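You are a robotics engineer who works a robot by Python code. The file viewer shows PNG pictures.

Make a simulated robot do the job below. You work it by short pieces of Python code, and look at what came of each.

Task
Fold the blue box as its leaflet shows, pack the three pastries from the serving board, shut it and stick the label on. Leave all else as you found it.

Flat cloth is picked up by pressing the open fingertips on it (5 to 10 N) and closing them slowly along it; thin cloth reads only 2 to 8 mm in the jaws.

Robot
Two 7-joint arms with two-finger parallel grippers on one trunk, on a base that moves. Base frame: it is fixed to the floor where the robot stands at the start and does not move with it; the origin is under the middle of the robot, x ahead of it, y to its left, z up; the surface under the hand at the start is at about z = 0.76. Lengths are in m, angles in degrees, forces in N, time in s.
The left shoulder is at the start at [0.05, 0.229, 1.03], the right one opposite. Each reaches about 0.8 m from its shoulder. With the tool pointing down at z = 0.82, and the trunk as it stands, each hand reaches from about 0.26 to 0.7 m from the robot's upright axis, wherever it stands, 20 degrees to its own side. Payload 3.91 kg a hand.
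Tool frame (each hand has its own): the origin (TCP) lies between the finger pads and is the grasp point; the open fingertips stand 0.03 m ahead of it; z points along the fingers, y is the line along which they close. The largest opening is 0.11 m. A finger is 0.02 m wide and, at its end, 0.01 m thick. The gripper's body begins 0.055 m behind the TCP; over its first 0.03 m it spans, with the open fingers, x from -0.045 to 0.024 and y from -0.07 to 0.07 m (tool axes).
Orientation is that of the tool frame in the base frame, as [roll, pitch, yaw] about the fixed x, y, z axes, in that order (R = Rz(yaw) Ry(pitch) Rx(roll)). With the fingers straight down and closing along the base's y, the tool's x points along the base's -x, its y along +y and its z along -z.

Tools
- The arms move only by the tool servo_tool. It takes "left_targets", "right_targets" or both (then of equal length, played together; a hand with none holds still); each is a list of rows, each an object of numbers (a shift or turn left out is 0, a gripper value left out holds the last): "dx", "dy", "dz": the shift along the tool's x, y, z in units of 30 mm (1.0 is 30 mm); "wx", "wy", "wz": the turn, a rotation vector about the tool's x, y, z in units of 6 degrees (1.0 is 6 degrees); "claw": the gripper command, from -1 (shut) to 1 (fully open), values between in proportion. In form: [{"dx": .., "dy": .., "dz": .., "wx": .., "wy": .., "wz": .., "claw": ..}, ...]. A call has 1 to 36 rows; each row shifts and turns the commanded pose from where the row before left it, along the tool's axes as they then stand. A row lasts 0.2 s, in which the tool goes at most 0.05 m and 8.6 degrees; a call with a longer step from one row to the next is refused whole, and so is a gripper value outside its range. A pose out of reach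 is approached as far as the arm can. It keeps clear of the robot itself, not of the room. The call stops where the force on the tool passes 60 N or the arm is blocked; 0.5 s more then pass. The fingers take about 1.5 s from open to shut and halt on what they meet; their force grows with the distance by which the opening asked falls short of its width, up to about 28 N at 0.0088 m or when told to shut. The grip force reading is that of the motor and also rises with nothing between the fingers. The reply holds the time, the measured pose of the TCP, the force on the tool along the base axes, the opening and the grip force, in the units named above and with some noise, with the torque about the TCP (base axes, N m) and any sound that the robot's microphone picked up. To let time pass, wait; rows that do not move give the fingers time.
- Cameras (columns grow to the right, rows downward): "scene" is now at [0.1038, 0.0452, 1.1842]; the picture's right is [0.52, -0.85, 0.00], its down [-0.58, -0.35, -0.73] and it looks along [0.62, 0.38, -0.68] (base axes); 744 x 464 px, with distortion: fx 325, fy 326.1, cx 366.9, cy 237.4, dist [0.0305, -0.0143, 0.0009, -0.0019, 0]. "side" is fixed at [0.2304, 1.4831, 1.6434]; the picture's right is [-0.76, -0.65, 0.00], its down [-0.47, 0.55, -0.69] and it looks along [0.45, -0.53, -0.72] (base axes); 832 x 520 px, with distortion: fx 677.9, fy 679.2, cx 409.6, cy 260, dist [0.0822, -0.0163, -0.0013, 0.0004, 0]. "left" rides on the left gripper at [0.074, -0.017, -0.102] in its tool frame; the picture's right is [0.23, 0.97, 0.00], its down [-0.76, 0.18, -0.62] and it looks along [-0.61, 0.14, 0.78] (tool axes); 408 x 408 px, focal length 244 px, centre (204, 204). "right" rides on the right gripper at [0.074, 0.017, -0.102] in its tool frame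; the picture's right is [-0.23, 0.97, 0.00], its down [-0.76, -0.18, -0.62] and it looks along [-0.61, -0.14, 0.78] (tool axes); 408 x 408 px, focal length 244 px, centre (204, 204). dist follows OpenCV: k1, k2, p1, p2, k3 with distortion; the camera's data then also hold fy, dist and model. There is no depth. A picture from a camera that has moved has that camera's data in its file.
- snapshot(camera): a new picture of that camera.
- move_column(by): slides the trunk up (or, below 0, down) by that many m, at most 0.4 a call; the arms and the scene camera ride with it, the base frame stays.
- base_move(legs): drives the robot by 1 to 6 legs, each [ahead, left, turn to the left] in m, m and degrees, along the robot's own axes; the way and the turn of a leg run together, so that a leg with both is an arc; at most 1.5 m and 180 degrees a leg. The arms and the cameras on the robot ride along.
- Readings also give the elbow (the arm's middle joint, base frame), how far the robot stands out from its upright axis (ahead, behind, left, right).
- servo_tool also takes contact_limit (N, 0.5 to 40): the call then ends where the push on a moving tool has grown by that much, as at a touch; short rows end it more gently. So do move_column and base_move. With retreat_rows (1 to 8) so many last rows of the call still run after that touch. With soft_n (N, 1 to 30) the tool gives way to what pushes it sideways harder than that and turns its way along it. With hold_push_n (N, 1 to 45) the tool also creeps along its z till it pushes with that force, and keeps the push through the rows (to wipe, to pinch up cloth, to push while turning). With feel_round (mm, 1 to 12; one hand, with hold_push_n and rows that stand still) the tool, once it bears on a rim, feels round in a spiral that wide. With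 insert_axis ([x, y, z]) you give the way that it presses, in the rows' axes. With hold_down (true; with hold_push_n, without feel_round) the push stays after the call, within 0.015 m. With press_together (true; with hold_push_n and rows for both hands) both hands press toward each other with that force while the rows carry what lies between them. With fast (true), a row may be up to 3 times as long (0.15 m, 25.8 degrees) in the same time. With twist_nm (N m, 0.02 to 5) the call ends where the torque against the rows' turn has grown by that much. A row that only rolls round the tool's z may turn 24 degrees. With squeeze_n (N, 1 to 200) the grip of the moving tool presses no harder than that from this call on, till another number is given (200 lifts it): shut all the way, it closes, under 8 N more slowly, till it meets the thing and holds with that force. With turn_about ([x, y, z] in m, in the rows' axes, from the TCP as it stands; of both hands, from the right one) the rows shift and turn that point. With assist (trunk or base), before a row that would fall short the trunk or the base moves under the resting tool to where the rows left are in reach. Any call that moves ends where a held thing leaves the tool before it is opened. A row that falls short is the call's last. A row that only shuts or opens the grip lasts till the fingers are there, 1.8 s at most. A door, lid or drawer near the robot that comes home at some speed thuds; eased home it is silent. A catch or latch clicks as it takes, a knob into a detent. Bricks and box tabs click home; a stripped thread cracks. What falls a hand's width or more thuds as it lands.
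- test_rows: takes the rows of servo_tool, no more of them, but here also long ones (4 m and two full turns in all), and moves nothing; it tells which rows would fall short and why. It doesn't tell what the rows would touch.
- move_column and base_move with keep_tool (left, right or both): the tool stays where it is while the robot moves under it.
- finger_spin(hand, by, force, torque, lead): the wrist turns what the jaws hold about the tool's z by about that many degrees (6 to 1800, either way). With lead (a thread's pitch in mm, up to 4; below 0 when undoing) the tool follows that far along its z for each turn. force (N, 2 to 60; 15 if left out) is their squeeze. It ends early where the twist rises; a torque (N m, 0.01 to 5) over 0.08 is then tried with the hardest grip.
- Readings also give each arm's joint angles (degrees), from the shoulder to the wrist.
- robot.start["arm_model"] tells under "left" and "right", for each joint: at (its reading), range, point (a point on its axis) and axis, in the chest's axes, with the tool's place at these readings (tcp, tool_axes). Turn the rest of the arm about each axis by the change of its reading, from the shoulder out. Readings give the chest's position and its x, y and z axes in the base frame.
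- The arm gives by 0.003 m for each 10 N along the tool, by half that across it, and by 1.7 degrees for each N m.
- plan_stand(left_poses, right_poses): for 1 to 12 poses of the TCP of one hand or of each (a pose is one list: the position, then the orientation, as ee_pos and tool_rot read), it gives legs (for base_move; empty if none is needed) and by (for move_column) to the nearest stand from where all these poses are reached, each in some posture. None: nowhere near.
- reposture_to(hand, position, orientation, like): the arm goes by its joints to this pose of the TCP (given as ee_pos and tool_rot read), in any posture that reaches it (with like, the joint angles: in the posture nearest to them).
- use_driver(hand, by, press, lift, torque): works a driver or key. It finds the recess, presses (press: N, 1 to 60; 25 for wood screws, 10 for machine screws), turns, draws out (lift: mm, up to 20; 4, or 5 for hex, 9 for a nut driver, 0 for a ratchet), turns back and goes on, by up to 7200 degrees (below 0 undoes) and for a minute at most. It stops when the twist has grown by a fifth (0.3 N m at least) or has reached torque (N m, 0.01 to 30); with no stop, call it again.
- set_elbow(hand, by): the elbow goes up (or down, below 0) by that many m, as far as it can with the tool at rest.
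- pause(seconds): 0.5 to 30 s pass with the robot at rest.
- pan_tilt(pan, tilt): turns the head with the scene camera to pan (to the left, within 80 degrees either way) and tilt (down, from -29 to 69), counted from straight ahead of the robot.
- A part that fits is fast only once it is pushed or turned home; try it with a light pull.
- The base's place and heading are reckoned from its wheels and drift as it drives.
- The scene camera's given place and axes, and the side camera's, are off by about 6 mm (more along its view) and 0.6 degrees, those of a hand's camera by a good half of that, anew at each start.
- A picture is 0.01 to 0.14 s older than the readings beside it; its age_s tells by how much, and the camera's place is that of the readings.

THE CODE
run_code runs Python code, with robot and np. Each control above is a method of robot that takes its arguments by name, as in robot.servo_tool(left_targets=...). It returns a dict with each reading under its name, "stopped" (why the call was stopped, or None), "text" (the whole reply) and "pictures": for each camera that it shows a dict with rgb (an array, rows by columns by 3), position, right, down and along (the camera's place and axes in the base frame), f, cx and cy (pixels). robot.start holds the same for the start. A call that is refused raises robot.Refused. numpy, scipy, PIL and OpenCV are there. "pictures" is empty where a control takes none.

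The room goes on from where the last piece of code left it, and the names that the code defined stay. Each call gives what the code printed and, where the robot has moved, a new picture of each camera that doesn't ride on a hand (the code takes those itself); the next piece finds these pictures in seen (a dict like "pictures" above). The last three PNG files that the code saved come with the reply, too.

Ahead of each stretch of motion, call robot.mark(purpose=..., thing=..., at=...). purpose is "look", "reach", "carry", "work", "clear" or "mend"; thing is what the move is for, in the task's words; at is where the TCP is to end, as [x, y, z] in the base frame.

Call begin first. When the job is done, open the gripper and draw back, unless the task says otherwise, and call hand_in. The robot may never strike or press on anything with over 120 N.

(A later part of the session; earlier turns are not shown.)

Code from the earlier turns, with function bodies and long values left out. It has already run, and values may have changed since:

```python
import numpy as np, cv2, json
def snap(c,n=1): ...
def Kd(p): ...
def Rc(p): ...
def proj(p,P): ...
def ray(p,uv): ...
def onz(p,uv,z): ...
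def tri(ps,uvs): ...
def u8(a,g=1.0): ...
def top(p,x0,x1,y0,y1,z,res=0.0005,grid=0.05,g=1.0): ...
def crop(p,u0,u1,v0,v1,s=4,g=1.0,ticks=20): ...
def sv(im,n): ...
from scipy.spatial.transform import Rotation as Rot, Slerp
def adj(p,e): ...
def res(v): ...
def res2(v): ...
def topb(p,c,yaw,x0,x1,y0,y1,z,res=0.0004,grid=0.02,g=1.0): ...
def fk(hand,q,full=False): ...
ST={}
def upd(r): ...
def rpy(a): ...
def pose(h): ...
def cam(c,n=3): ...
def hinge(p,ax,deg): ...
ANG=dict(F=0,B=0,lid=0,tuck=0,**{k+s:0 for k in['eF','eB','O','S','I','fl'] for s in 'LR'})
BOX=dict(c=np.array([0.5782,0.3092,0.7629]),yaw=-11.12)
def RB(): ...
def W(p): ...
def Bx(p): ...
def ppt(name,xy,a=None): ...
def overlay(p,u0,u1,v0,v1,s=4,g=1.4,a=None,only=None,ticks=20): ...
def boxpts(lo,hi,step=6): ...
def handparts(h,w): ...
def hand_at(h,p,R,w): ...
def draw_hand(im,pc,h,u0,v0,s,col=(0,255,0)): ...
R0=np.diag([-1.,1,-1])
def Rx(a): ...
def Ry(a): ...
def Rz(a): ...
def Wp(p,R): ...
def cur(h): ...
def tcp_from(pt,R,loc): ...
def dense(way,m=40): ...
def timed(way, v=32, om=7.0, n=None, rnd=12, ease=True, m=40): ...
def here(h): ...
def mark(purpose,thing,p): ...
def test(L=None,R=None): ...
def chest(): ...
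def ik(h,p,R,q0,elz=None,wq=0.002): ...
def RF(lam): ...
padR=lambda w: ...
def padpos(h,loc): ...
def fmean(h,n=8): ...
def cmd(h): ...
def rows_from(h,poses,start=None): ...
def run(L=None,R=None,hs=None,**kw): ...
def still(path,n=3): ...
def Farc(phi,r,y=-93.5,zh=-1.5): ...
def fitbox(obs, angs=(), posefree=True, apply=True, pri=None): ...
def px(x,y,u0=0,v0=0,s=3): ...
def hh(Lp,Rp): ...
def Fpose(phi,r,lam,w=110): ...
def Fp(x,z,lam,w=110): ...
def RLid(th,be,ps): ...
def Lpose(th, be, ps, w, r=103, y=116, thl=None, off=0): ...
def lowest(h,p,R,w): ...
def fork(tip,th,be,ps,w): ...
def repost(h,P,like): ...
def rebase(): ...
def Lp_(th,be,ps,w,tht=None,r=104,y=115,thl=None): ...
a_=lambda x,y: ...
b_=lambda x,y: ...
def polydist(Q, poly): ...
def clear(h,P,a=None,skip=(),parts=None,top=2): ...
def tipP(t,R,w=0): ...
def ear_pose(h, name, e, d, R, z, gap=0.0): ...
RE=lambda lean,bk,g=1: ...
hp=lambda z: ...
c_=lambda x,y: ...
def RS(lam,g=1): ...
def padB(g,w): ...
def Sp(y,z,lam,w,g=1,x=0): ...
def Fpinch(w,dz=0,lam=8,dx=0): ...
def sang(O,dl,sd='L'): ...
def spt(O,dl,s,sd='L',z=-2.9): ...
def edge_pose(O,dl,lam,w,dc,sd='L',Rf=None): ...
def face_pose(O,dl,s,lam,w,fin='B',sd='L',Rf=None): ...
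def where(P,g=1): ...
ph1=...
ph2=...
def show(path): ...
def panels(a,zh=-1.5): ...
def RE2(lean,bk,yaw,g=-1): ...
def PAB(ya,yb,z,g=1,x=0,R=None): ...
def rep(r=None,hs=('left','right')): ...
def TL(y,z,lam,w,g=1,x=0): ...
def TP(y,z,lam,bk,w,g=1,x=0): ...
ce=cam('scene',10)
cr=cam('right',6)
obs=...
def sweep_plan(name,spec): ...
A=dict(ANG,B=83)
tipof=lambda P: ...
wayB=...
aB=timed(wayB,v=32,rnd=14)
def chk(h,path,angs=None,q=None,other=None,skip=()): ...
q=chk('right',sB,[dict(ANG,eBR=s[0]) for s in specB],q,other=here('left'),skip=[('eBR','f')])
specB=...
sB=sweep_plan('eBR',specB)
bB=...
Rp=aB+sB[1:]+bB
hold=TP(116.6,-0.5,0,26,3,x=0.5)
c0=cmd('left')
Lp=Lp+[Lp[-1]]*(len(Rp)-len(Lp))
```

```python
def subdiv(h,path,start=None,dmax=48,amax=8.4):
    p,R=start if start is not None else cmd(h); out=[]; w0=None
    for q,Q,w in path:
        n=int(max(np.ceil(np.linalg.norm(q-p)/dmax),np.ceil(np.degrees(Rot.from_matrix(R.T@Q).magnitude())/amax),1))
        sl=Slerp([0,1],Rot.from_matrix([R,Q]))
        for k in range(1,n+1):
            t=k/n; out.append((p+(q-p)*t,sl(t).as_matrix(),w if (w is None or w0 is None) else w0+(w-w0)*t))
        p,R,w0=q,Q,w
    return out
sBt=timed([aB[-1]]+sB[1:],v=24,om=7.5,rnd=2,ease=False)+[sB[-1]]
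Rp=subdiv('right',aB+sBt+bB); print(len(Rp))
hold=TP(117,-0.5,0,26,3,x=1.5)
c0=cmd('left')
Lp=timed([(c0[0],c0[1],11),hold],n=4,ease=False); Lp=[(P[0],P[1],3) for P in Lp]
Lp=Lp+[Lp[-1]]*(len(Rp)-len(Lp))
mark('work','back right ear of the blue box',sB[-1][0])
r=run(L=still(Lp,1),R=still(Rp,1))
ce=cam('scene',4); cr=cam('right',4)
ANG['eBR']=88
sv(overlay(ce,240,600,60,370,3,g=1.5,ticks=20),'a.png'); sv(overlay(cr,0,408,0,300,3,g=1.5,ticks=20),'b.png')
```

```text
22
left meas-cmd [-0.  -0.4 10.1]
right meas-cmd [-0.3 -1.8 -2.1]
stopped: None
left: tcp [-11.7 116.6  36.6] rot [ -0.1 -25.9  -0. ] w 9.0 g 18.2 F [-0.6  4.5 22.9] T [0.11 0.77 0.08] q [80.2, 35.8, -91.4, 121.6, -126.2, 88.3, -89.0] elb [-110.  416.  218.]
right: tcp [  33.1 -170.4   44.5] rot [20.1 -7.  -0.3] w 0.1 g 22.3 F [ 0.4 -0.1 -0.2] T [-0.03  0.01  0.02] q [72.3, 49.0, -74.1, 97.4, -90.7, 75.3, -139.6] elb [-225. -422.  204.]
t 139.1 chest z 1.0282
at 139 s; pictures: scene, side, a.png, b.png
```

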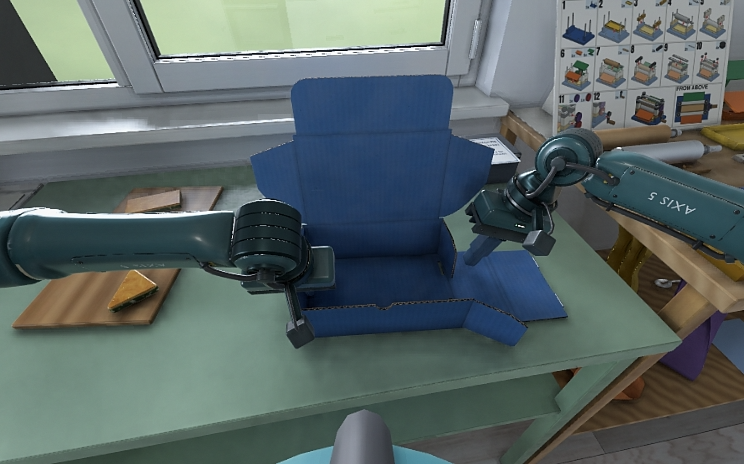

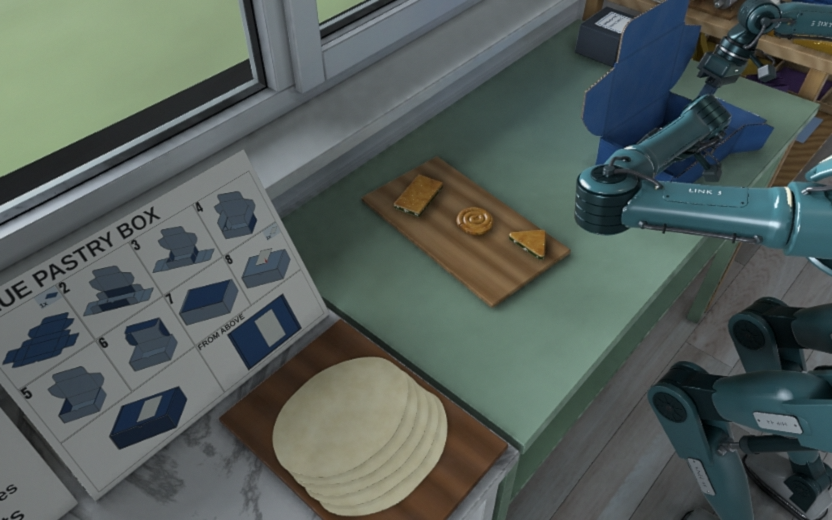

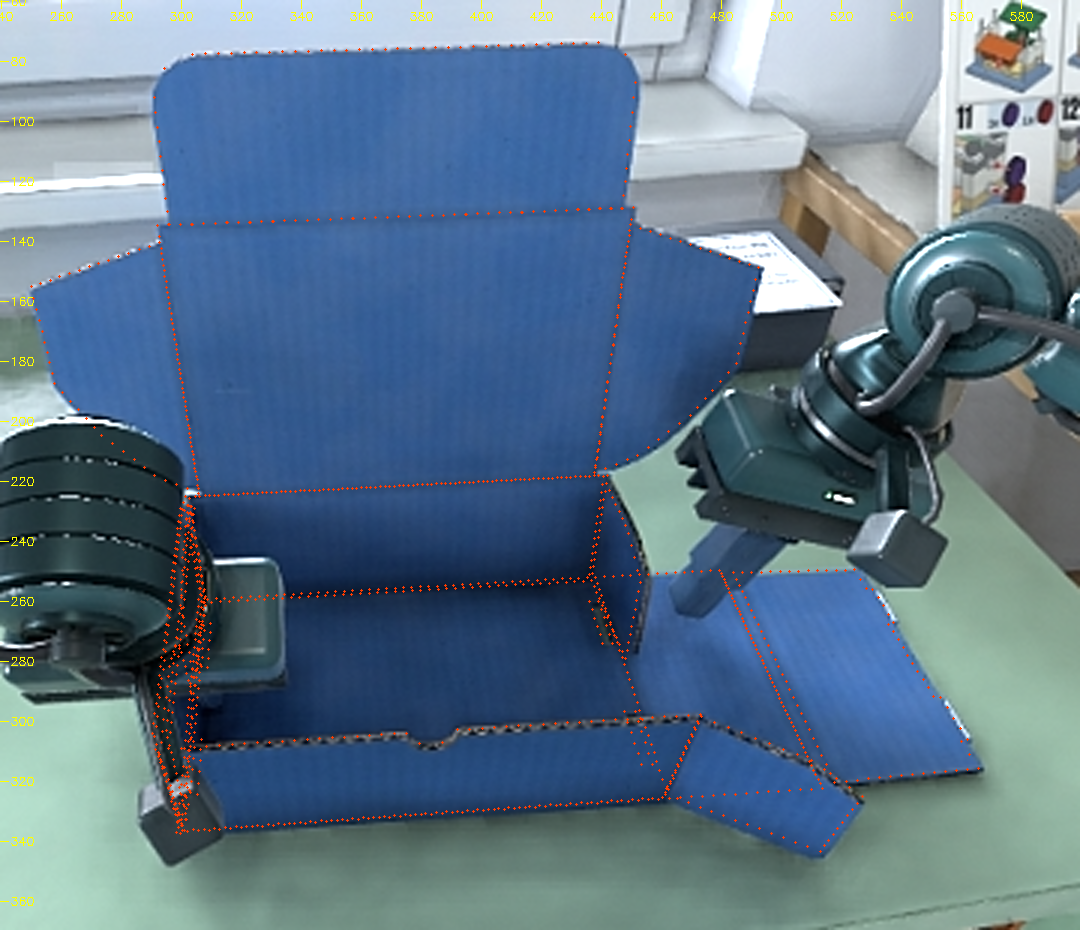

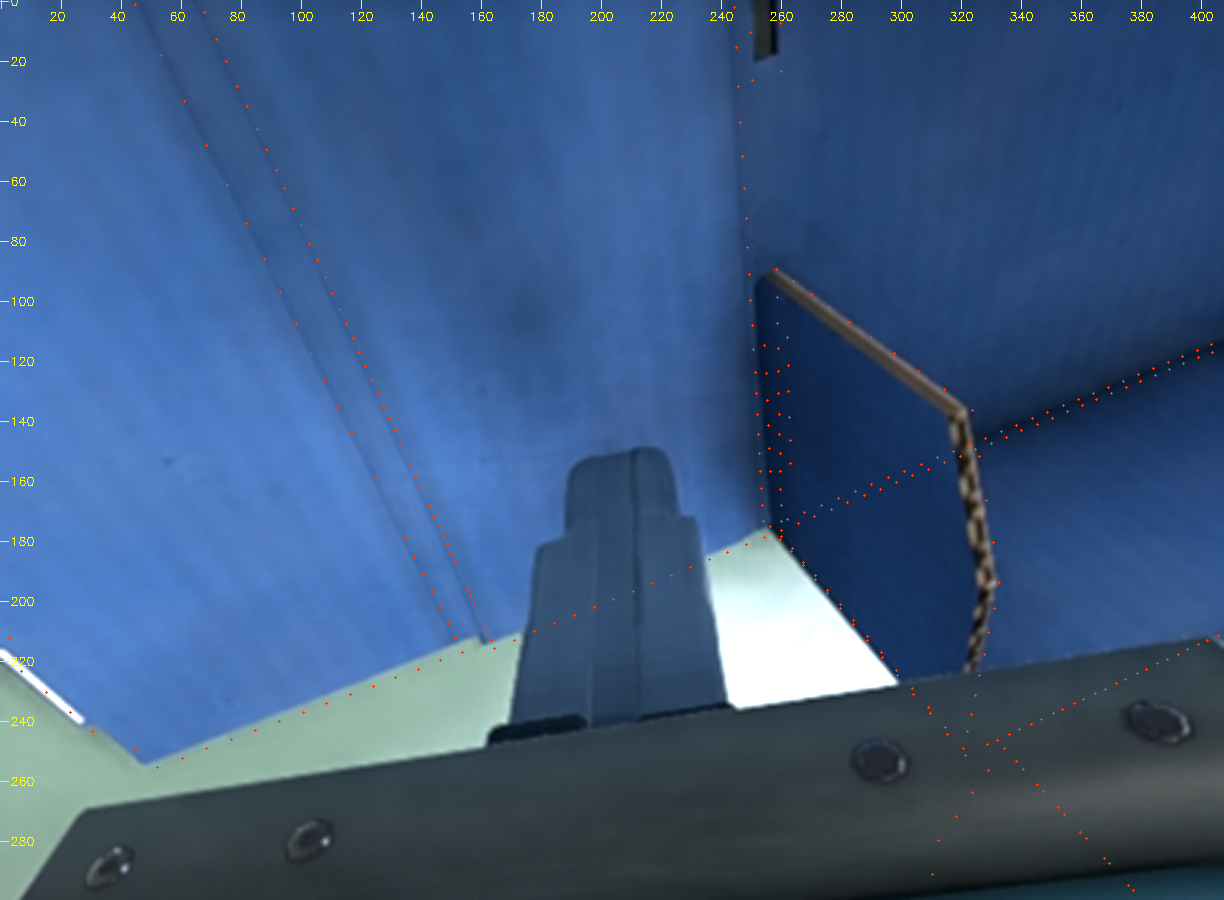

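```python
specF=[(-27,48,13,3,0,11,10),(-5,50,13,3,0,11,0),(19,50,13,3,0,11,0),(43,51,13,2,0,11,0),(67,52,13,1,0,12,0),(91,52,13,0,0,13,0),(114,52,13,-2,0,14,0),(136,52,13,-4,0,14,0),(156,52,13,-6,0,14,0),(167,52,13,-7,0,14,0),(172,52,13,-7,0,14,0)]
sF=sweep_plan('eFR',specF)
specbF=[(157,52,13,-6,0,14,0),(134,52,13,-4,0,14,0),(110,52,14,-2,0,14,0),(87,52,15,0,0,14,3),(66,55,17,0,0,14,6)]
bF=sweep_plan('eFR',specbF)
c0=cmd('right')
wayF=[(c0[0],c0[1],0),tipP([-50,-198,20],RE2(16,5,0),0),tipP([-112,-208,20],RE2(14,3,0),0),tipP([-142,-192,18],RE2(13,3,0),0),tipP(tipof(sF[0])+[-5,-8,0],RE2(13,3,0),0),sF[0]]
aF=timed(wayF,v=32,rnd=12)
q=chk('right',aF,ANG,other=here('left'))
q=chk('right',sF,[dict(ANG,eFR=s[0]) for s in specF],q,other=here('left'),skip=[('eFR','f')])
q=chk('right',bF,[dict(ANG,eFR=max(88,s[0])) for s in specbF],q,other=here('left'),skip=[('eFR','f')])
for nm in ('seg3','pin','rel','ph1'):
    print(nm)
    for P in globals()[nm]:
        print(np.round(P[0]),np.round(Rot.from_matrix(P[1]@R0.T).as_euler('xyz',degrees=True)),P[2], where(P) if P[2] is not None else '')
```

```text
0 [  24. -164.   19.] 0 [(14.4, 'OR', 'fm'), (17.7, 'OR', 'fp')] low 14 200.7 [  72.   51.  -74.  101.  -91.   76. -139.] 0.0 [-232. -429.  208.]
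1 [  -1. -176.   19.] 0 [(15.1, 'OR', 'fm'), (18.2, 'OR', 'fp')] low 15 209.8 [  72.   55.  -74.  106.  -91.   76. -137.] 0.0 [-249. -442.  211.]
2 [ -30. -189.   20.] 0 [(15.9, 'SR', 'fm'), (16.0, 'OR', 'fm')] low 16 220.8 [  71.   60.  -74.  112.  -91.   77. -135.] 0.0 [-271. -456.  217.]
3 [ -60. -200.   20.] 0 [(16.6, 'IR', 'fm'), (17.2, 'SR', 'fm')] low 16 229.3 [  71.   65.  -74.  118.  -91.   78. -134.] 0.0 [-293. -468.  222.]
4 [ -92. -205.   20.] 0 [(15.9, 'eFR', 'fp'), (19.8, 'IR', 'fm')] low 17 232.8 [  70.   69.  -75.  124.  -90.   78. -131.] 0.0 [-314. -477.  228.]
5 [-122. -203.   19.] 0 [(10.5, 'eFR', 'fp'), (20.2, 'eFR', 'fm')] low 16 230.6 [  70.   72.  -75.  130.  -91.   78. -128.] 0.0 [-330. -482.  232.]
6 [-140. -184.   17.] 0 [(14.7, 'eFR', 'fp'), (16.4, 'eFR', 'fm')] low 14 213.6 [  70.   71.  -76.  135.  -94.   78. -122.] 0.0 [-323. -480.  229.]
7 [-135. -158.   14.] 0 [(9.9, 'eFR', 'fm'), (14.9, 'eFR', 'fp')] low 12 187.6 [  70.   65.  -76.  134.  -96.   79. -117.] 0.0 [-296. -468.  219.]
8 [-130. -145.   14.] 0 [(9.7, 'eFR', 'fm'), (14.8, 'eFR', 'fp')] low 11 174.0 [  70.   62.  -77.  134.  -97.   80. -114.] 0.0 [-281. -461.  215.]
0 [-130. -145.   14.] 0 [(25.3, 'eFR', 'mtm'), (25.3, 'eFR', 'mtp')] low 11 174.0 [  70.   62.  -77.  134.  -97.   80. -114.] 0.0 [-281. -461.  215.]
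1 [ -98. -166.   14.] 0 [(16.6, 'OR', 'fm'), (18.4, 'OR', 'fp')] low 11 191.3 [  71.   62.  -76.  127.  -95.   80. -122.] 0.0 [-282. -462.  217.]
2 [ -76. -169.   14.] 0 [(11.6, 'OR', 'fm'), (13.8, 'OR', 'fp')] low 11 194.7 [  71.   60.  -76.  122.  -94.   80. -125.] 0.0 [-272. -456.  216.]
3 [ -55. -165.   14.] 0 [(11.1, 'OR', 'fm'), (13.3, 'OR', 'fp')] low 11 190.5 [  72.   56.  -76.  116.  -93.   82. -126.] 0.0 [-254. -446.  213.]
4 [ -37. -151.   14.] 0 [(12.1, 'OR', 'fm'), (14.3, 'OR', 'fp')] low 12 176.1 [  73.   52.  -76.  111.  -93.   83. -126.] 0.0 [-233. -431.  211.]
5 [ -27. -128.   15.] 0 [(13.1, 'OR', 'fm'), (15.3, 'OR', 'fp')] low 13 153.3 [  74.   47.  -77.  108.  -92.   84. -124.] 0.0 [-212. -413.  208.]
6 [ -26. -110.   17.] 0 [(14.1, 'OR', 'fm'), (14.1, 'base', 'fm')] low 14 135.0 [  75.   43.  -77.  106.  -91.   85. -123.] 0.0 [-198. -399.  207.]
7 [-32. -91.  17.] 0 [(14.1, 'base', 'fm'), (16.3, 'base', 'fp')] low 14 116.2 [  75.   40.  -78.  105.  -90.   86. -120.] 0.0 [-187. -387.  205.]
8 [-45. -76.  17.] 0 [(14.1, 'base', 'fm'), (16.3, 'base', 'fp')] low 14 101.1 [  75.   38.  -78.  106.  -89.   87. -117.] 0.0 [-181. -379.  203.]
9 [-55. -70.  17.] 0 [(12.4, 'F', 'fm'), (12.9, 'F', 'fp')] low 14 95.0 [  75.   38.  -78.  107.  -89.   87. -115.] 0.0 [-180. -378.  203.]
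10 [-60. -68.  17.] 0 [(7.5, 'F', 'fm'), (8.0, 'F', 'fp')] low 14 93.0 [  75.   38.  -78.  108.  -89.   87. -114.] 0.0 [-180. -378.  202.]
0 [-46. -75.  17.] 0 [(14.1, 'base', 'fm'), (16.3, 'base', 'fp')] low 14 100.5 [  75.   38.  -78.  106.  -89.   87. -117.] 0.0 [-181. -379.  203.]
1 [-31. -93.  17.] 0 [(14.1, 'base', 'fm'), (16.3, 'base', 'fp')] low 14 117.8 [  75.   40.  -78.  105.  -90.   86. -120.] 0.0 [-188. -388.  206.]
2 [ -26. -113.   17.] 0 [(14.1, 'OR', 'fm'), (14.4, 'base', 'fm')] low 14 139.9 [  74.   44.  -77.  106.  -91.   85. -124.] 0.0 [-202. -403.  206.]
3 [ -28. -135.   17.] 0 [(14.1, 'OR', 'fm'), (16.7, 'OR', 'fp')] low 14 163.5 [  73.   49.  -76.  108.  -91.   83. -127.] 0.0 [-222. -421.  208.]
4 [ -37. -158.   17.] 0 [(14.1, 'OR', 'fm'), (17.0, 'OR', 'fp')] low 14 190.3 [  72.   54.  -75.  110.  -89.   81. -130.] 0.0 [-245. -439.  210.]
seg3
[ -11. -103.   60.] [ 19.   0. -90.] 40 (array([-103.,   38.]), array([-103.,   25.]))
[ -17. -103.   72.] [ 17.   0. -90.] 40 (array([-103.,   49.]), array([-103.,   38.]))
[ -27. -103.   83.] [ 14.   0. -90.] 40 (array([-103.,   59.]), array([-103.,   49.]))
[ -39. -103.   90.] [ 10.   0. -90.] 40 (array([-103.,   64.]), array([-103.,   57.]))
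[ -53. -103.   93.] [  6.   0. -90.] 40 (array([-103.,   65.]), array([-103.,   61.]))
[ -65. -103.   92.] [  2.   0. -90.] 40 (array([-103.,   63.]), array([-103.,   61.]))
[ -73. -103.   90.] [  0.   0. -90.] 40 (array([-103.,   60.]), array([-103.,   60.]))
[ -76. -103.   89.] [  0.   0. -90.] 40 (array([-103.,   59.]), array([-103.,   59.]))
pin
[ -31. -103.   81.] [ 25.   0. -90.] 40 (array([-103.,   63.]), array([-103.,   46.]))
[ -31. -103.   81.] [ 25.   0. -90.] 40 (array([-103.,   63.]), array([-103.,   46.]))
[ -31. -103.   81.] [ 25.   0. -90.] 40 (array([-103.,   63.]), array([-103.,   46.]))
[ -31. -103.   81.] [ 25.   0. -90.] 40 (array([-103.,   63.]), array([-103.,   46.]))
[ -31. -103.   81.] [ 25.   0. -90.] 40 (array([-103.,   63.]), array([-103.,   46.]))
[ -31. -103.   81.] [ 25.   0. -90.] 40 (array([-103.,   63.]), array([-103.,   46.]))
[ -31. -103.   81.] [ 25.   0. -90.] 40 (array([-103.,   63.]), array([-103.,   46.]))
rel
[103. 144. 100.] [ 97.  78. 179.] 12 (array([115., 102.]), array([114.,  99.]))
[103. 144. 100.] [ 97.  78. 179.] 24 (array([116., 103.]), array([113.,  98.]))
ph1
[  0. 242.  61.] [-39.   0.   0.] 85 (array([256.,  11.]), array([190.,  64.]))
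[  0. 237.  63.] [-31.   0.   0.] 82 (array([257.,  16.]), array([186.,  58.]))
[  0. 233.  67.] [-23.   0.   0.] 76 (array([256.,  24.]), array([186.,  54.]))
[  0. 227.  73.] [-15.   0.   0.] 68 (array([252.,  36.]), array([187.,  53.]))
[  0. 220.  80.] [-8.  0.  0.] 60 (array([246.,  46.]), array([186.,  54.]))
[  0. 208.  88.] [-3.  0.  0.] 53 (array([233.,  57.]), array([180.,  60.]))
[  0. 195.  95.] [0. 0. 0.] 47 (array([218.,  65.]), array([171.,  65.]))
[  0. 181.  99.] [0. 0. 0.] 44 (array([203.,  69.]), array([159.,  69.]))
at 139 s; pictures: none, as the robot has not moved
```

```python
def RSb(lam,be,g=-1): return Rx(-lam*g)@Ry(-be)@R0
def lamof(P): return float(np.degrees(np.arctan2(-P[1][1,2],-P[1][2,2])))
def mir(P,be,dx=0,dz=0):
    t=tipof(P); return tipP([t[0]+dx,-t[1],t[2]+dz],RSb(lamof(P),be),P[2])
def SpR(y,z,lam,be,w,x=0):
    R=RSb(lam,be); return (tcp_from([x,-y,z],R,padB(-1,w)),R,w)
pre=SpR(292,10.5,45,14,88); under=SpR(254.5,10.5,45,14,88)
print(lowest('right',*pre))
ph1R=[mir(P,14,dz=1) for P in ph1]; ph2R=[mir(P,14,dz=1) for P in ph2]
ex=timed([bF[-1],tipP([-20,-215,30],RSb(30,7),44),pre],v=30,rnd=15)
a88=dict(ANG,eFR=88)
q=chk('right',ex+[under],a88,[72,54,-75,110,-89,81,-130],other=here('left'))
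q=chk('right',ph1R+ph2R,a88,q,other=here('left'),skip=['OR','SR','IR'])
full=subdiv('right',aF+sF[1:]+bF+ex); print(len(full))
print(robot.test_rows(right_targets=rows_from('right',full))['text'][:500])
```

```text
{'fp': 71, 'fm': 2, 'body': 56, 'wrist': 105, 'cam': 117}
0 [ -34. -167.   19.] 7 [(14.4, 'OR', 'fm'), (20.0, 'OR', 'fp')] low 14 202.8 [  71.   57.  -74.  110.  -87.   79. -133.] 0.0 [-256. -446.  211.]
1 [ -29. -185.   23.] 20 [(14.5, 'IR', 'fm'), (14.5, 'SR', 'fm')] low 14 226.4 [  69.   61.  -72.  109.  -84.   75. -138.] 0.0 [-276. -458.  213.]
2 [ -23. -205.   28.] 36 [(13.7, 'IR', 'fm'), (24.2, 'SR', 'fm')] low 14 244.0 [  67.   65.  -70.  108.  -80.   71. -145.] 0.0 [-298. -469.  215.]
3 [ -16. -223.   32.] 52 [(11.4, 'IR', 'fm'), (43.0, 'SR', 'fm')] low 11 255.3 [  64.   69.  -68.  105.  -74.   67. -152.] 0.0 [-316. -476.  217.]
4 [  -9. -239.   36.] 68 [(7.7, 'IR', 'fm'), (61.9, 'SR', 'fm')] low 8 266.0 [  62.   71.  -67.  102.  -68.   64. -159.] 0.0 [-331. -481.  218.]
5 [  -3. -253.   40.] 81 [(9.8, 'IR', 'fm'), (77.9, 'SR', 'fm')] low 4 276.3 [  59.   73.  -65.   99.  -61.   62. -166.] 0.0 [-340. -483.  218.]
6 [  -0. -261.   42.] 88 [(14.4, 'IR', 'fm'), (86.2, 'SR', 'fm')] low 2 282.3 [  58.   74.  -64.   97.  -58.   61. -169.] 0.0 [-344. -484.  217.]
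7 [   0. -223.   42.] 88 [(1.8, 'IR', 'fm'), (49.1, 'SR', 'fm')] low 2 244.9 [  59.   71.  -65.  102.  -62.   57. -162.] 0.0 [-334. -481.  213.]
0 [   0. -223.   38.] 85 [(134.6, 'base', 'fm'), (157.8, 'F', 'body')] low 3 242.5 [  61.   71.  -67.  104.  -70.   59. -156.] 0.0 [-328. -479.  215.]
1 [   0. -222.   38.] 82 [(136.3, 'base', 'fm'), (145.0, 'F', 'body')] low 10 239.5 [  65.   69.  -68.  107.  -80.   63. -148.] 0.0 [-317. -476.  218.]
2 [   0. -221.   40.] 76 [(135.7, 'F', 'cam'), (136.1, 'F', 'body')] low 19 239.7 [  69.   66.  -70.  110.  -88.   68. -141.] 0.0 [-303. -472.  221.]
3 [   0. -219.   45.] 68 [(125.6, 'F', 'body'), (125.6, 'F', 'cam')] low 32 240.3 [  72.   63.  -71.  112.  -95.   75. -135.] 0.0 [-285. -464.  225.]
4 [   0. -216.   51.] 60 [(116.2, 'F', 'cam'), (116.4, 'F', 'body')] low 43 231.8 [  75.   60.  -73.  114. -100.   82. -130.] 0.0 [-266. -455.  228.]
5 [   0. -207.   59.] 53 [(73.5, 'eFR', 'body'), (90.8, 'eBR', 'body')] low 55 215.7 [  78.   56.  -74.  114. -103.   87. -127.] 0.0 [-247. -444.  232.]
6 [   0. -195.   66.] 47 [(39.7, 'eFR', 'fp'), (40.0, 'eBR', 'fp')] low 63 199.5 [  80.   52.  -75.  115. -104.   91. -124.] 0.0 [-231. -433.  235.]
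7 [   0. -181.   70.] 44 [(27.9, 'eFR', 'fp'), (29.1, 'eBR', 'fp')] low 67 186.1 [  81.   50.  -75.  115. -104.   92. -122.] 0.0 [-221. -426.  236.]
8 [   0. -171.   75.] 43 [(20.5, 'eFR', 'fp'), (23.2, 'eBR', 'fp')] low 73 176.8 [  81.   48.  -75.  114. -104.   93. -120.] 0.0 [-214. -420.  238.]
9 [   0. -157.   85.] 42 [(19.2, 'eFR', 'fp'), (23.9, 'eBR', 'fp')] low 83 164.3 [  83.   46.  -75.  114. -103.   94. -118.] 0.0 [-204. -411.  242.]
10 [   0. -141.   94.] 42 [(26.3, 'eFR', 'fp'), (31.2, 'eBR', 'fp')] low 91 149.7 [  84.   43.  -75.  114. -103.   96. -116.] 0.0 [-192. -400.  245.]
11 [   0. -123.  100.] 42 [(37.1, 'eFR', 'fp'), (38.8, 'eFR', 'fm')] low 96 139.1 [  84.   42.  -74.  113. -101.   95. -115.] 0.0 [-187. -395.  245.]
12 [   0. -106.  105.] 42 [(34.2, 'eFR', 'fm'), (39.0, 'eBR', 'fm')] low 98 134.2 [  82.   42.  -71.  113.  -99.   91. -114.] 0.0 [-189. -396.  240.]
13 [  0. -90. 108.] 42 [(30.9, 'eFR', 'fm'), (35.6, 'eBR', 'fm')] low 96 121.2 [  79.   44.  -68.  114.  -97.   85. -114.] 0.0 [-197. -403.  229.]
14 [  0. -77. 109.] 42 [(31.5, 'eFR', 'fm'), (34.9, 'eBR', 'fm')] low 94 109.7 [  76.   45.  -66.  114.  -95.   79. -115.] 0.0 [-205. -409.  219.]
15 [  0. -70. 109.] 40 [(36.0, 'eFR', 'fm'), (37.8, 'eBR', 'fm')] low 92 104.4 [  73.   47.  -64.  114.  -93.   74. -116.] 0.0 [-215. -416.  210.]
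16 [  0. -68. 108.] 34 [(39.0, 'eFR', 'fm'), (40.1, 'eBR', 'fm')] low 91 105.5 [  72.   48.  -64.  115.  -92.   72. -117.] 0.0 [-219. -418.  206.]
31
every row is in reach
at 139 s; pictures: scene, side
```

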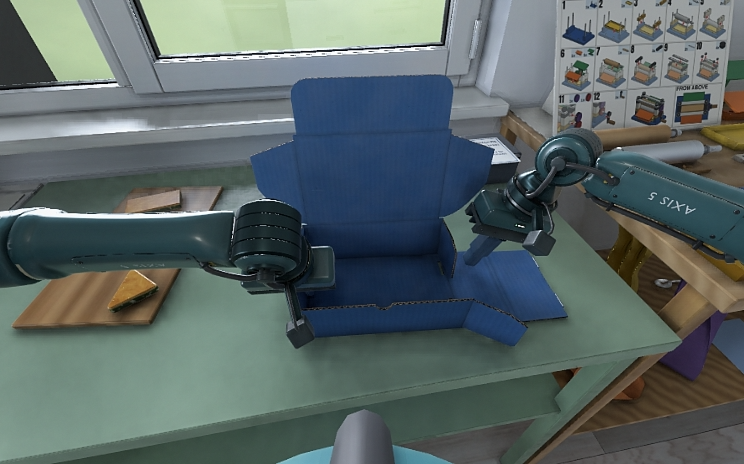

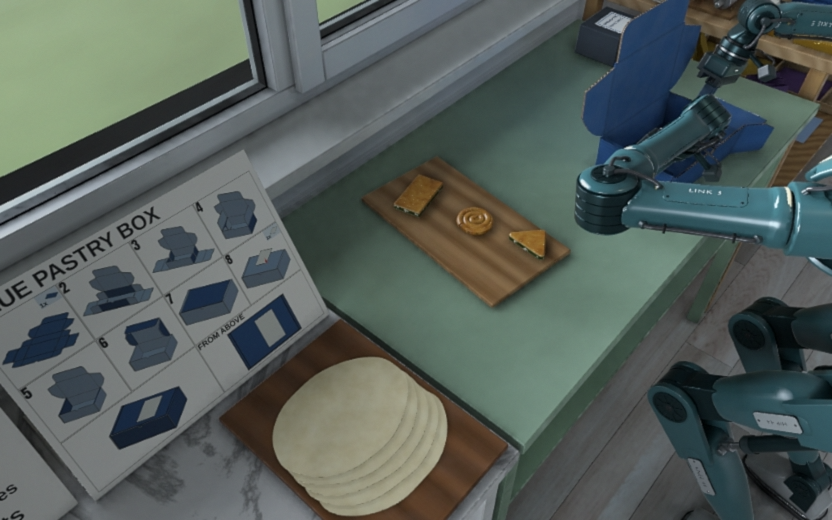

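```python
cs=cam('side',4); ce=cam('scene',4)
sv(crop(ce,480,744,80,400,4,g=1.3),'a.png'); sv(crop(cs,630,832,0,170,5,g=1.6),'b.png')
```

```text
at 139 s; pictures: a.png, b.png
```

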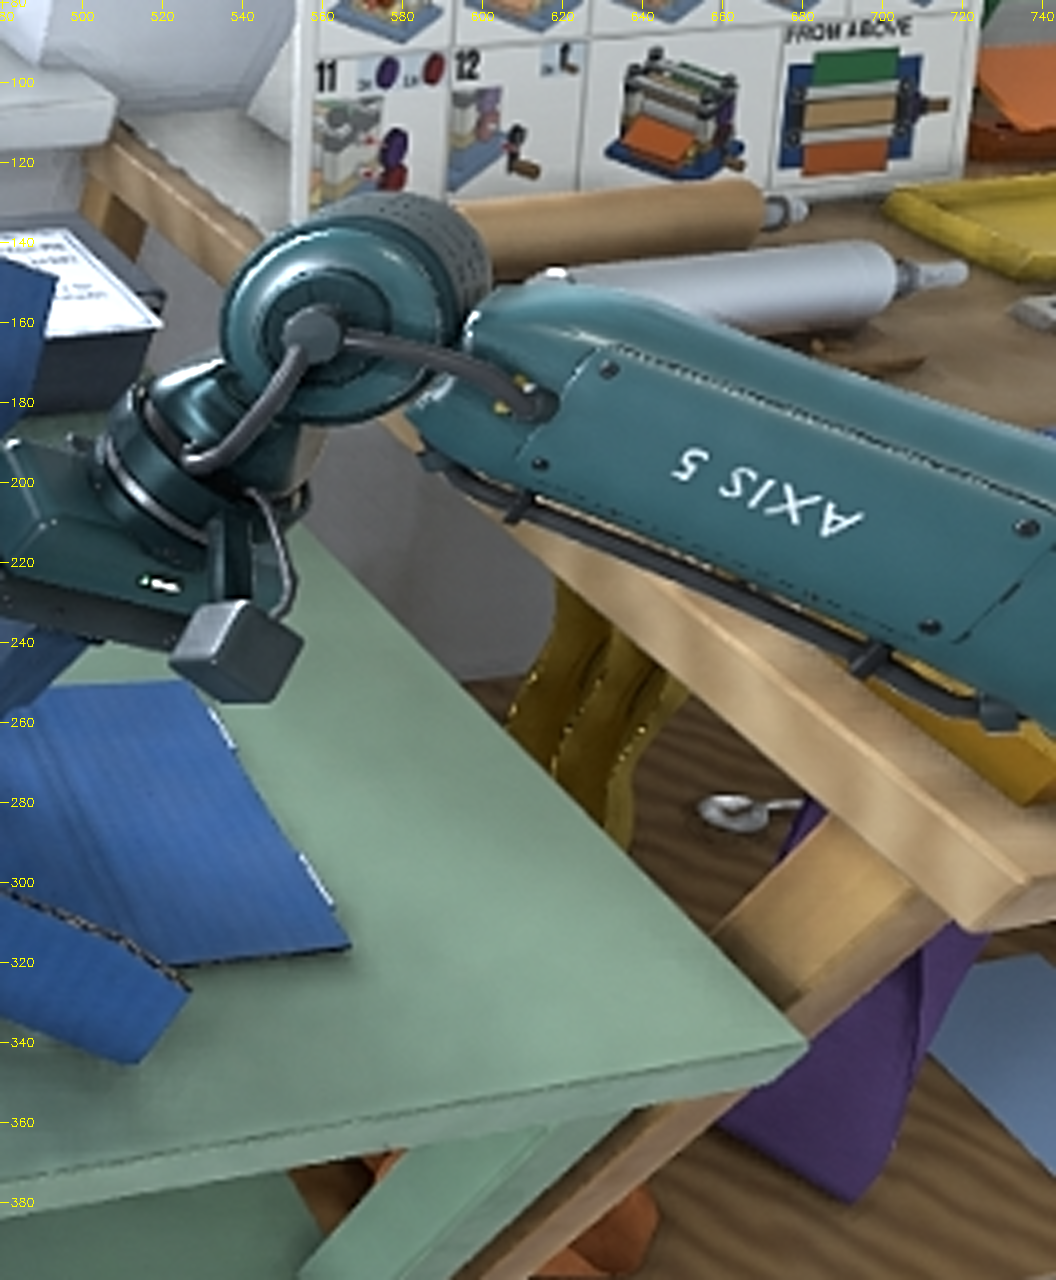

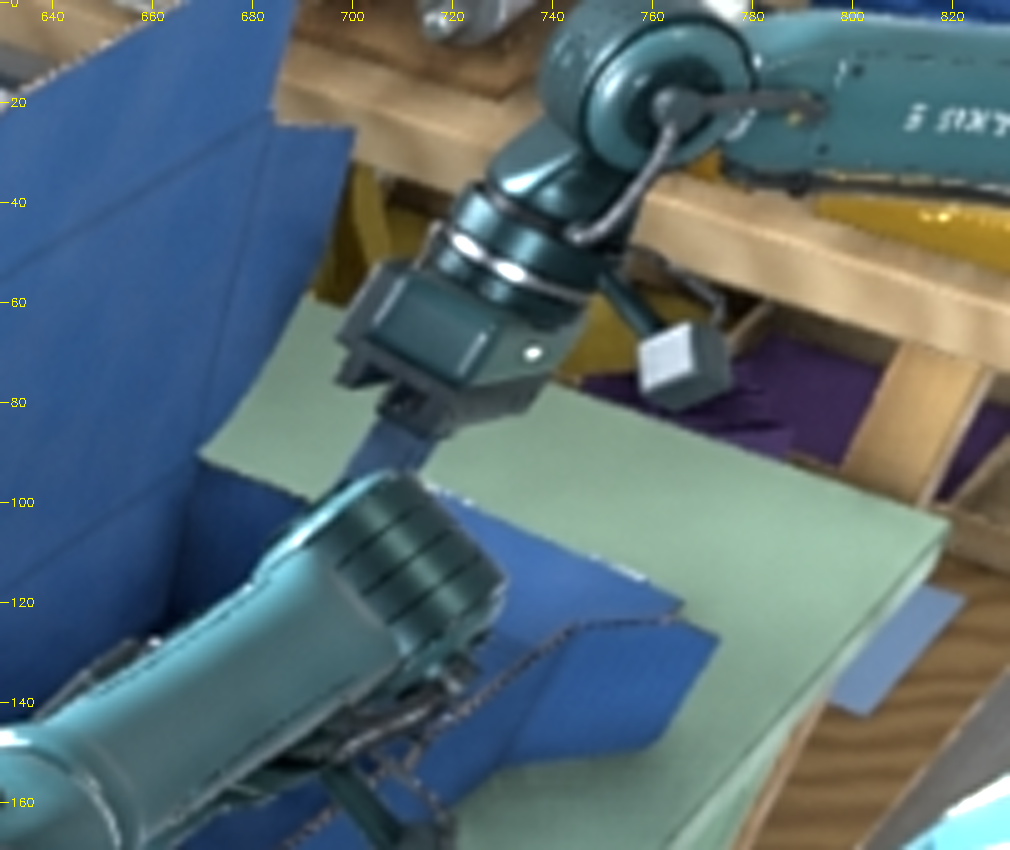

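```python
def plane(c,a,b):
    n=np.cross(ray(c,a)[0],ray(c,b)[0]); return n/np.linalg.norm(n),np.array(c['position'])
for nm,e1,e2,s1,s2 in [('bottom',px(555,575,480,80,4),px(972,930,480,80,4),px(360,165,630,0,5),px(1000,372,630,0,5)),('top',px(690,610,480,80,4),px(1022,885,480,80,4),px(290,90,630,0,5),px(1000,315,630,0,5))]:
    n,o=plane(cs,s1,s2)
    for e in (e1,e2):
        v=ray(ce,e)[0]; oe=np.array(ce['position']); print(nm,np.round(oe+v*((o-oe)@n)/(v@n),3))
print('table corner',np.round(onz(ce,[px(806,1045,480,80,4)],0.7594),3))
def links(h,q):
    c,C=chest(); P,T,pts,_=fk(h,np.array(q,float),True); return np.array([c+C@p for p in pts])
print(np.round(links('right',[58,74,-64,97,-58,61,-169]),3))
H=hand_at('right',*pre); print({k:np.round(W(v).min(0),3) for k,v in H.items()})
```

```text
bottom [ 0.573 -0.122  0.821]
bottom [ 0.392 -0.127  0.817]
top [ 0.528 -0.135  0.837]
top [ 0.393 -0.127  0.84 ]
table corner [[ 0.389 -0.102  0.759]]
[[ 0.136  0.229  1.028]
 [ 0.123  0.166  1.028]
 [ 0.128  0.074  1.015]
 [ 0.159 -0.139  0.981]
 [ 0.256 -0.141  0.972]
 [ 0.457 -0.104  0.958]
 [ 0.475 -0.069  0.92 ]]
{'fp': array([0.498, 0.022, 0.833]), 'mtp': array([0.488, 0.008, 0.885]), 'fm': array([ 0.49 , -0.049,  0.764]), 'mtm': array([ 0.479, -0.065,  0.812]), 'body': array([ 0.459, -0.088,  0.819]), 'wrist': array([ 0.41 , -0.147,  0.868]), 'cam': array([ 0.387, -0.034,  0.879])}
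at 139 s; pictures: none, as the robot has not moved
```

```python
pre=SpR(294,11.5,45,14,88)
ex=timed([bF[-1],tipP([-20,-215,32],RSb(30,7),44),pre],v=30,rnd=15)
full=subdiv('right',aF+sF[1:]+bF+ex)
mark('work','front right ear of the blue box',sF[-1][0])
r=run(R=still(full,1),hs=['left','right'])
ce=cam('scene',4); cr=cam('right',4)
ANG['eFR']=88
sv(overlay(ce,340,640,160,370,4,g=1.5,ticks=20),'a.png'); sv(overlay(cr,0,408,0,300,3,g=1.5,ticks=20),'b.png')
```

```text
right meas-cmd [-0.2 -0.6 -2.5]
stopped: None
left: tcp [-11.7 116.4  36.5] rot [ -0.1 -25.8  -0.1] w 9.0 g 18.7 F [-0.3  2.9 23.9] T [ 0.11  0.78 -0.01] q [80.2, 35.8, -91.4, 121.6, -126.2, 88.2, -89.0] elb [-110.  416.  218.]
right: tcp [  -7.5 -284.1   60.7] rot [ 45.7  -9.8 -10.4] w 87.6 g 0.2 F [0.6 0.5 0.1] T [ 0.   -0.01 -0.02] q [58.2, 73.7, -65.2, 97.0, -57.6, 60.4, -169.4] elb [-343. -485.  219.]
t 145.9 chest z 1.0286
at 146 s; pictures: scene, side, a.png, b.png
```

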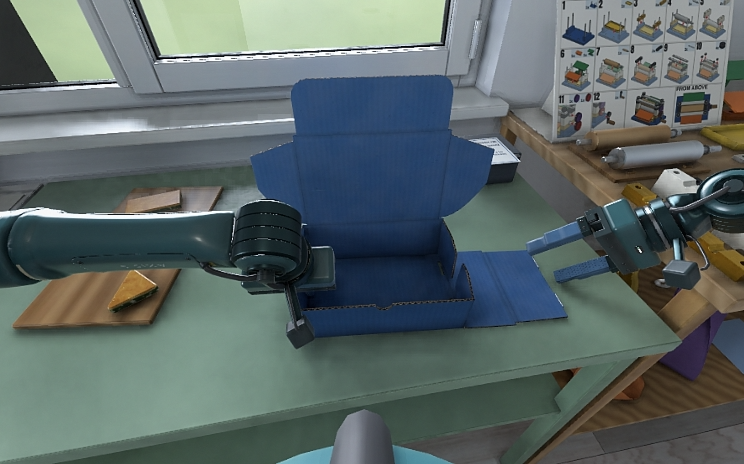

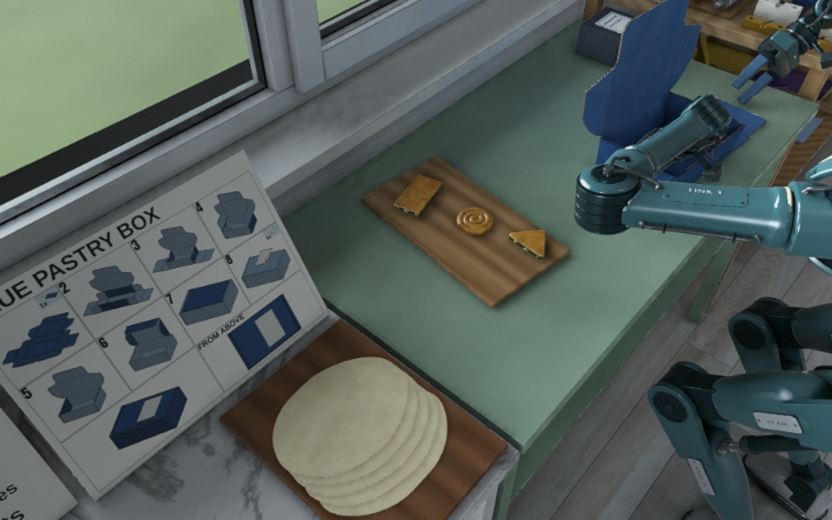

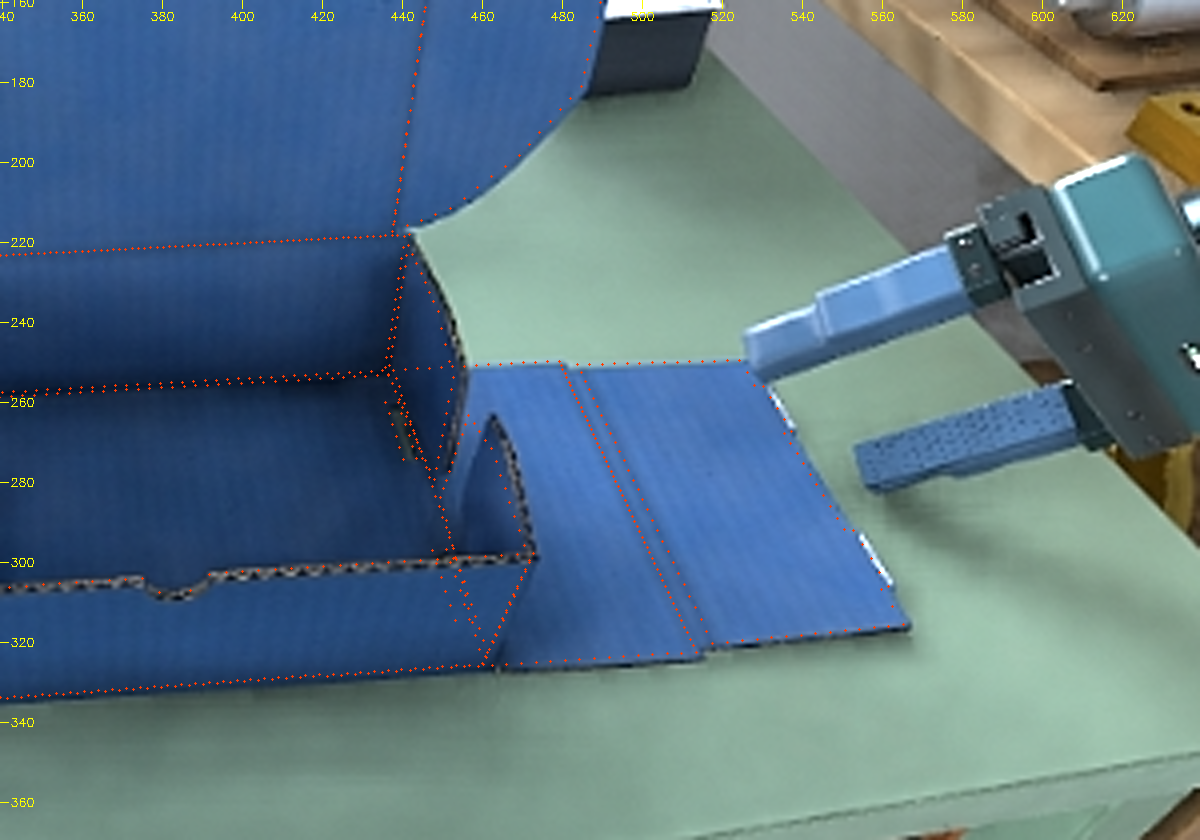

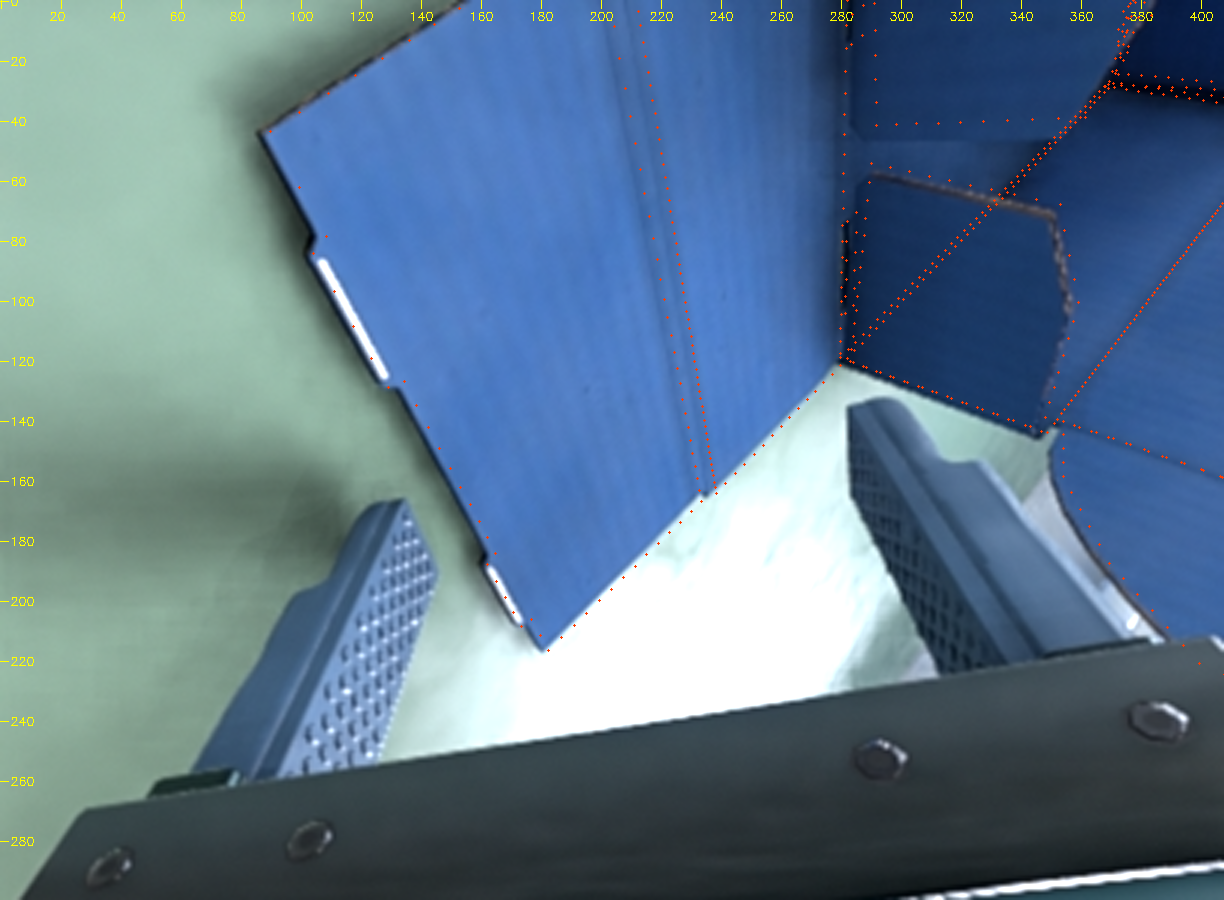

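```python
hold2=TP(117,4,0,26,None,x=1.5)
def rotP(P,Rm,c): c=np.array(c,float); return (c+Rm@(P[0]-c),Rm@P[1],P[2])
tilt=[rotP(hold2,Rx(-a),[0,121.4,-3]) for a in (1.2,3.8,6.6,8.7,9.5)]
mark('work','right side wall of the blue box',tilt[-1][0])
r=run(L=still(tilt,2),hs=['left'])
ce=cam('scene',4); cr=cam('right',4)
sv(overlay(ce,240,640,160,370,3,g=1.5,ticks=20,only=['IR','OR','F']),'a.png'); sv(overlay(cr,0,408,0,300,3,g=1.5,ticks=20,only=['IR','OR']),'b.png')
```

```text
left meas-cmd [ 0.1 -0.6  5. ]
stopped: None
left: tcp [-11.5 122.   36.2] rot [-10.6 -25.5   4.5] w 9.0 g 18.4 F [ 0.7  1.  12.2] T [ 0.14  0.62 -0.01] q [77.5, 42.9, -89.1, 124.8, -127.4, 78.7, -89.0] elb [-132.  447.  214.]
t 147.4 chest z 1.0289
at 147 s; pictures: scene, side, a.png, b.png
```

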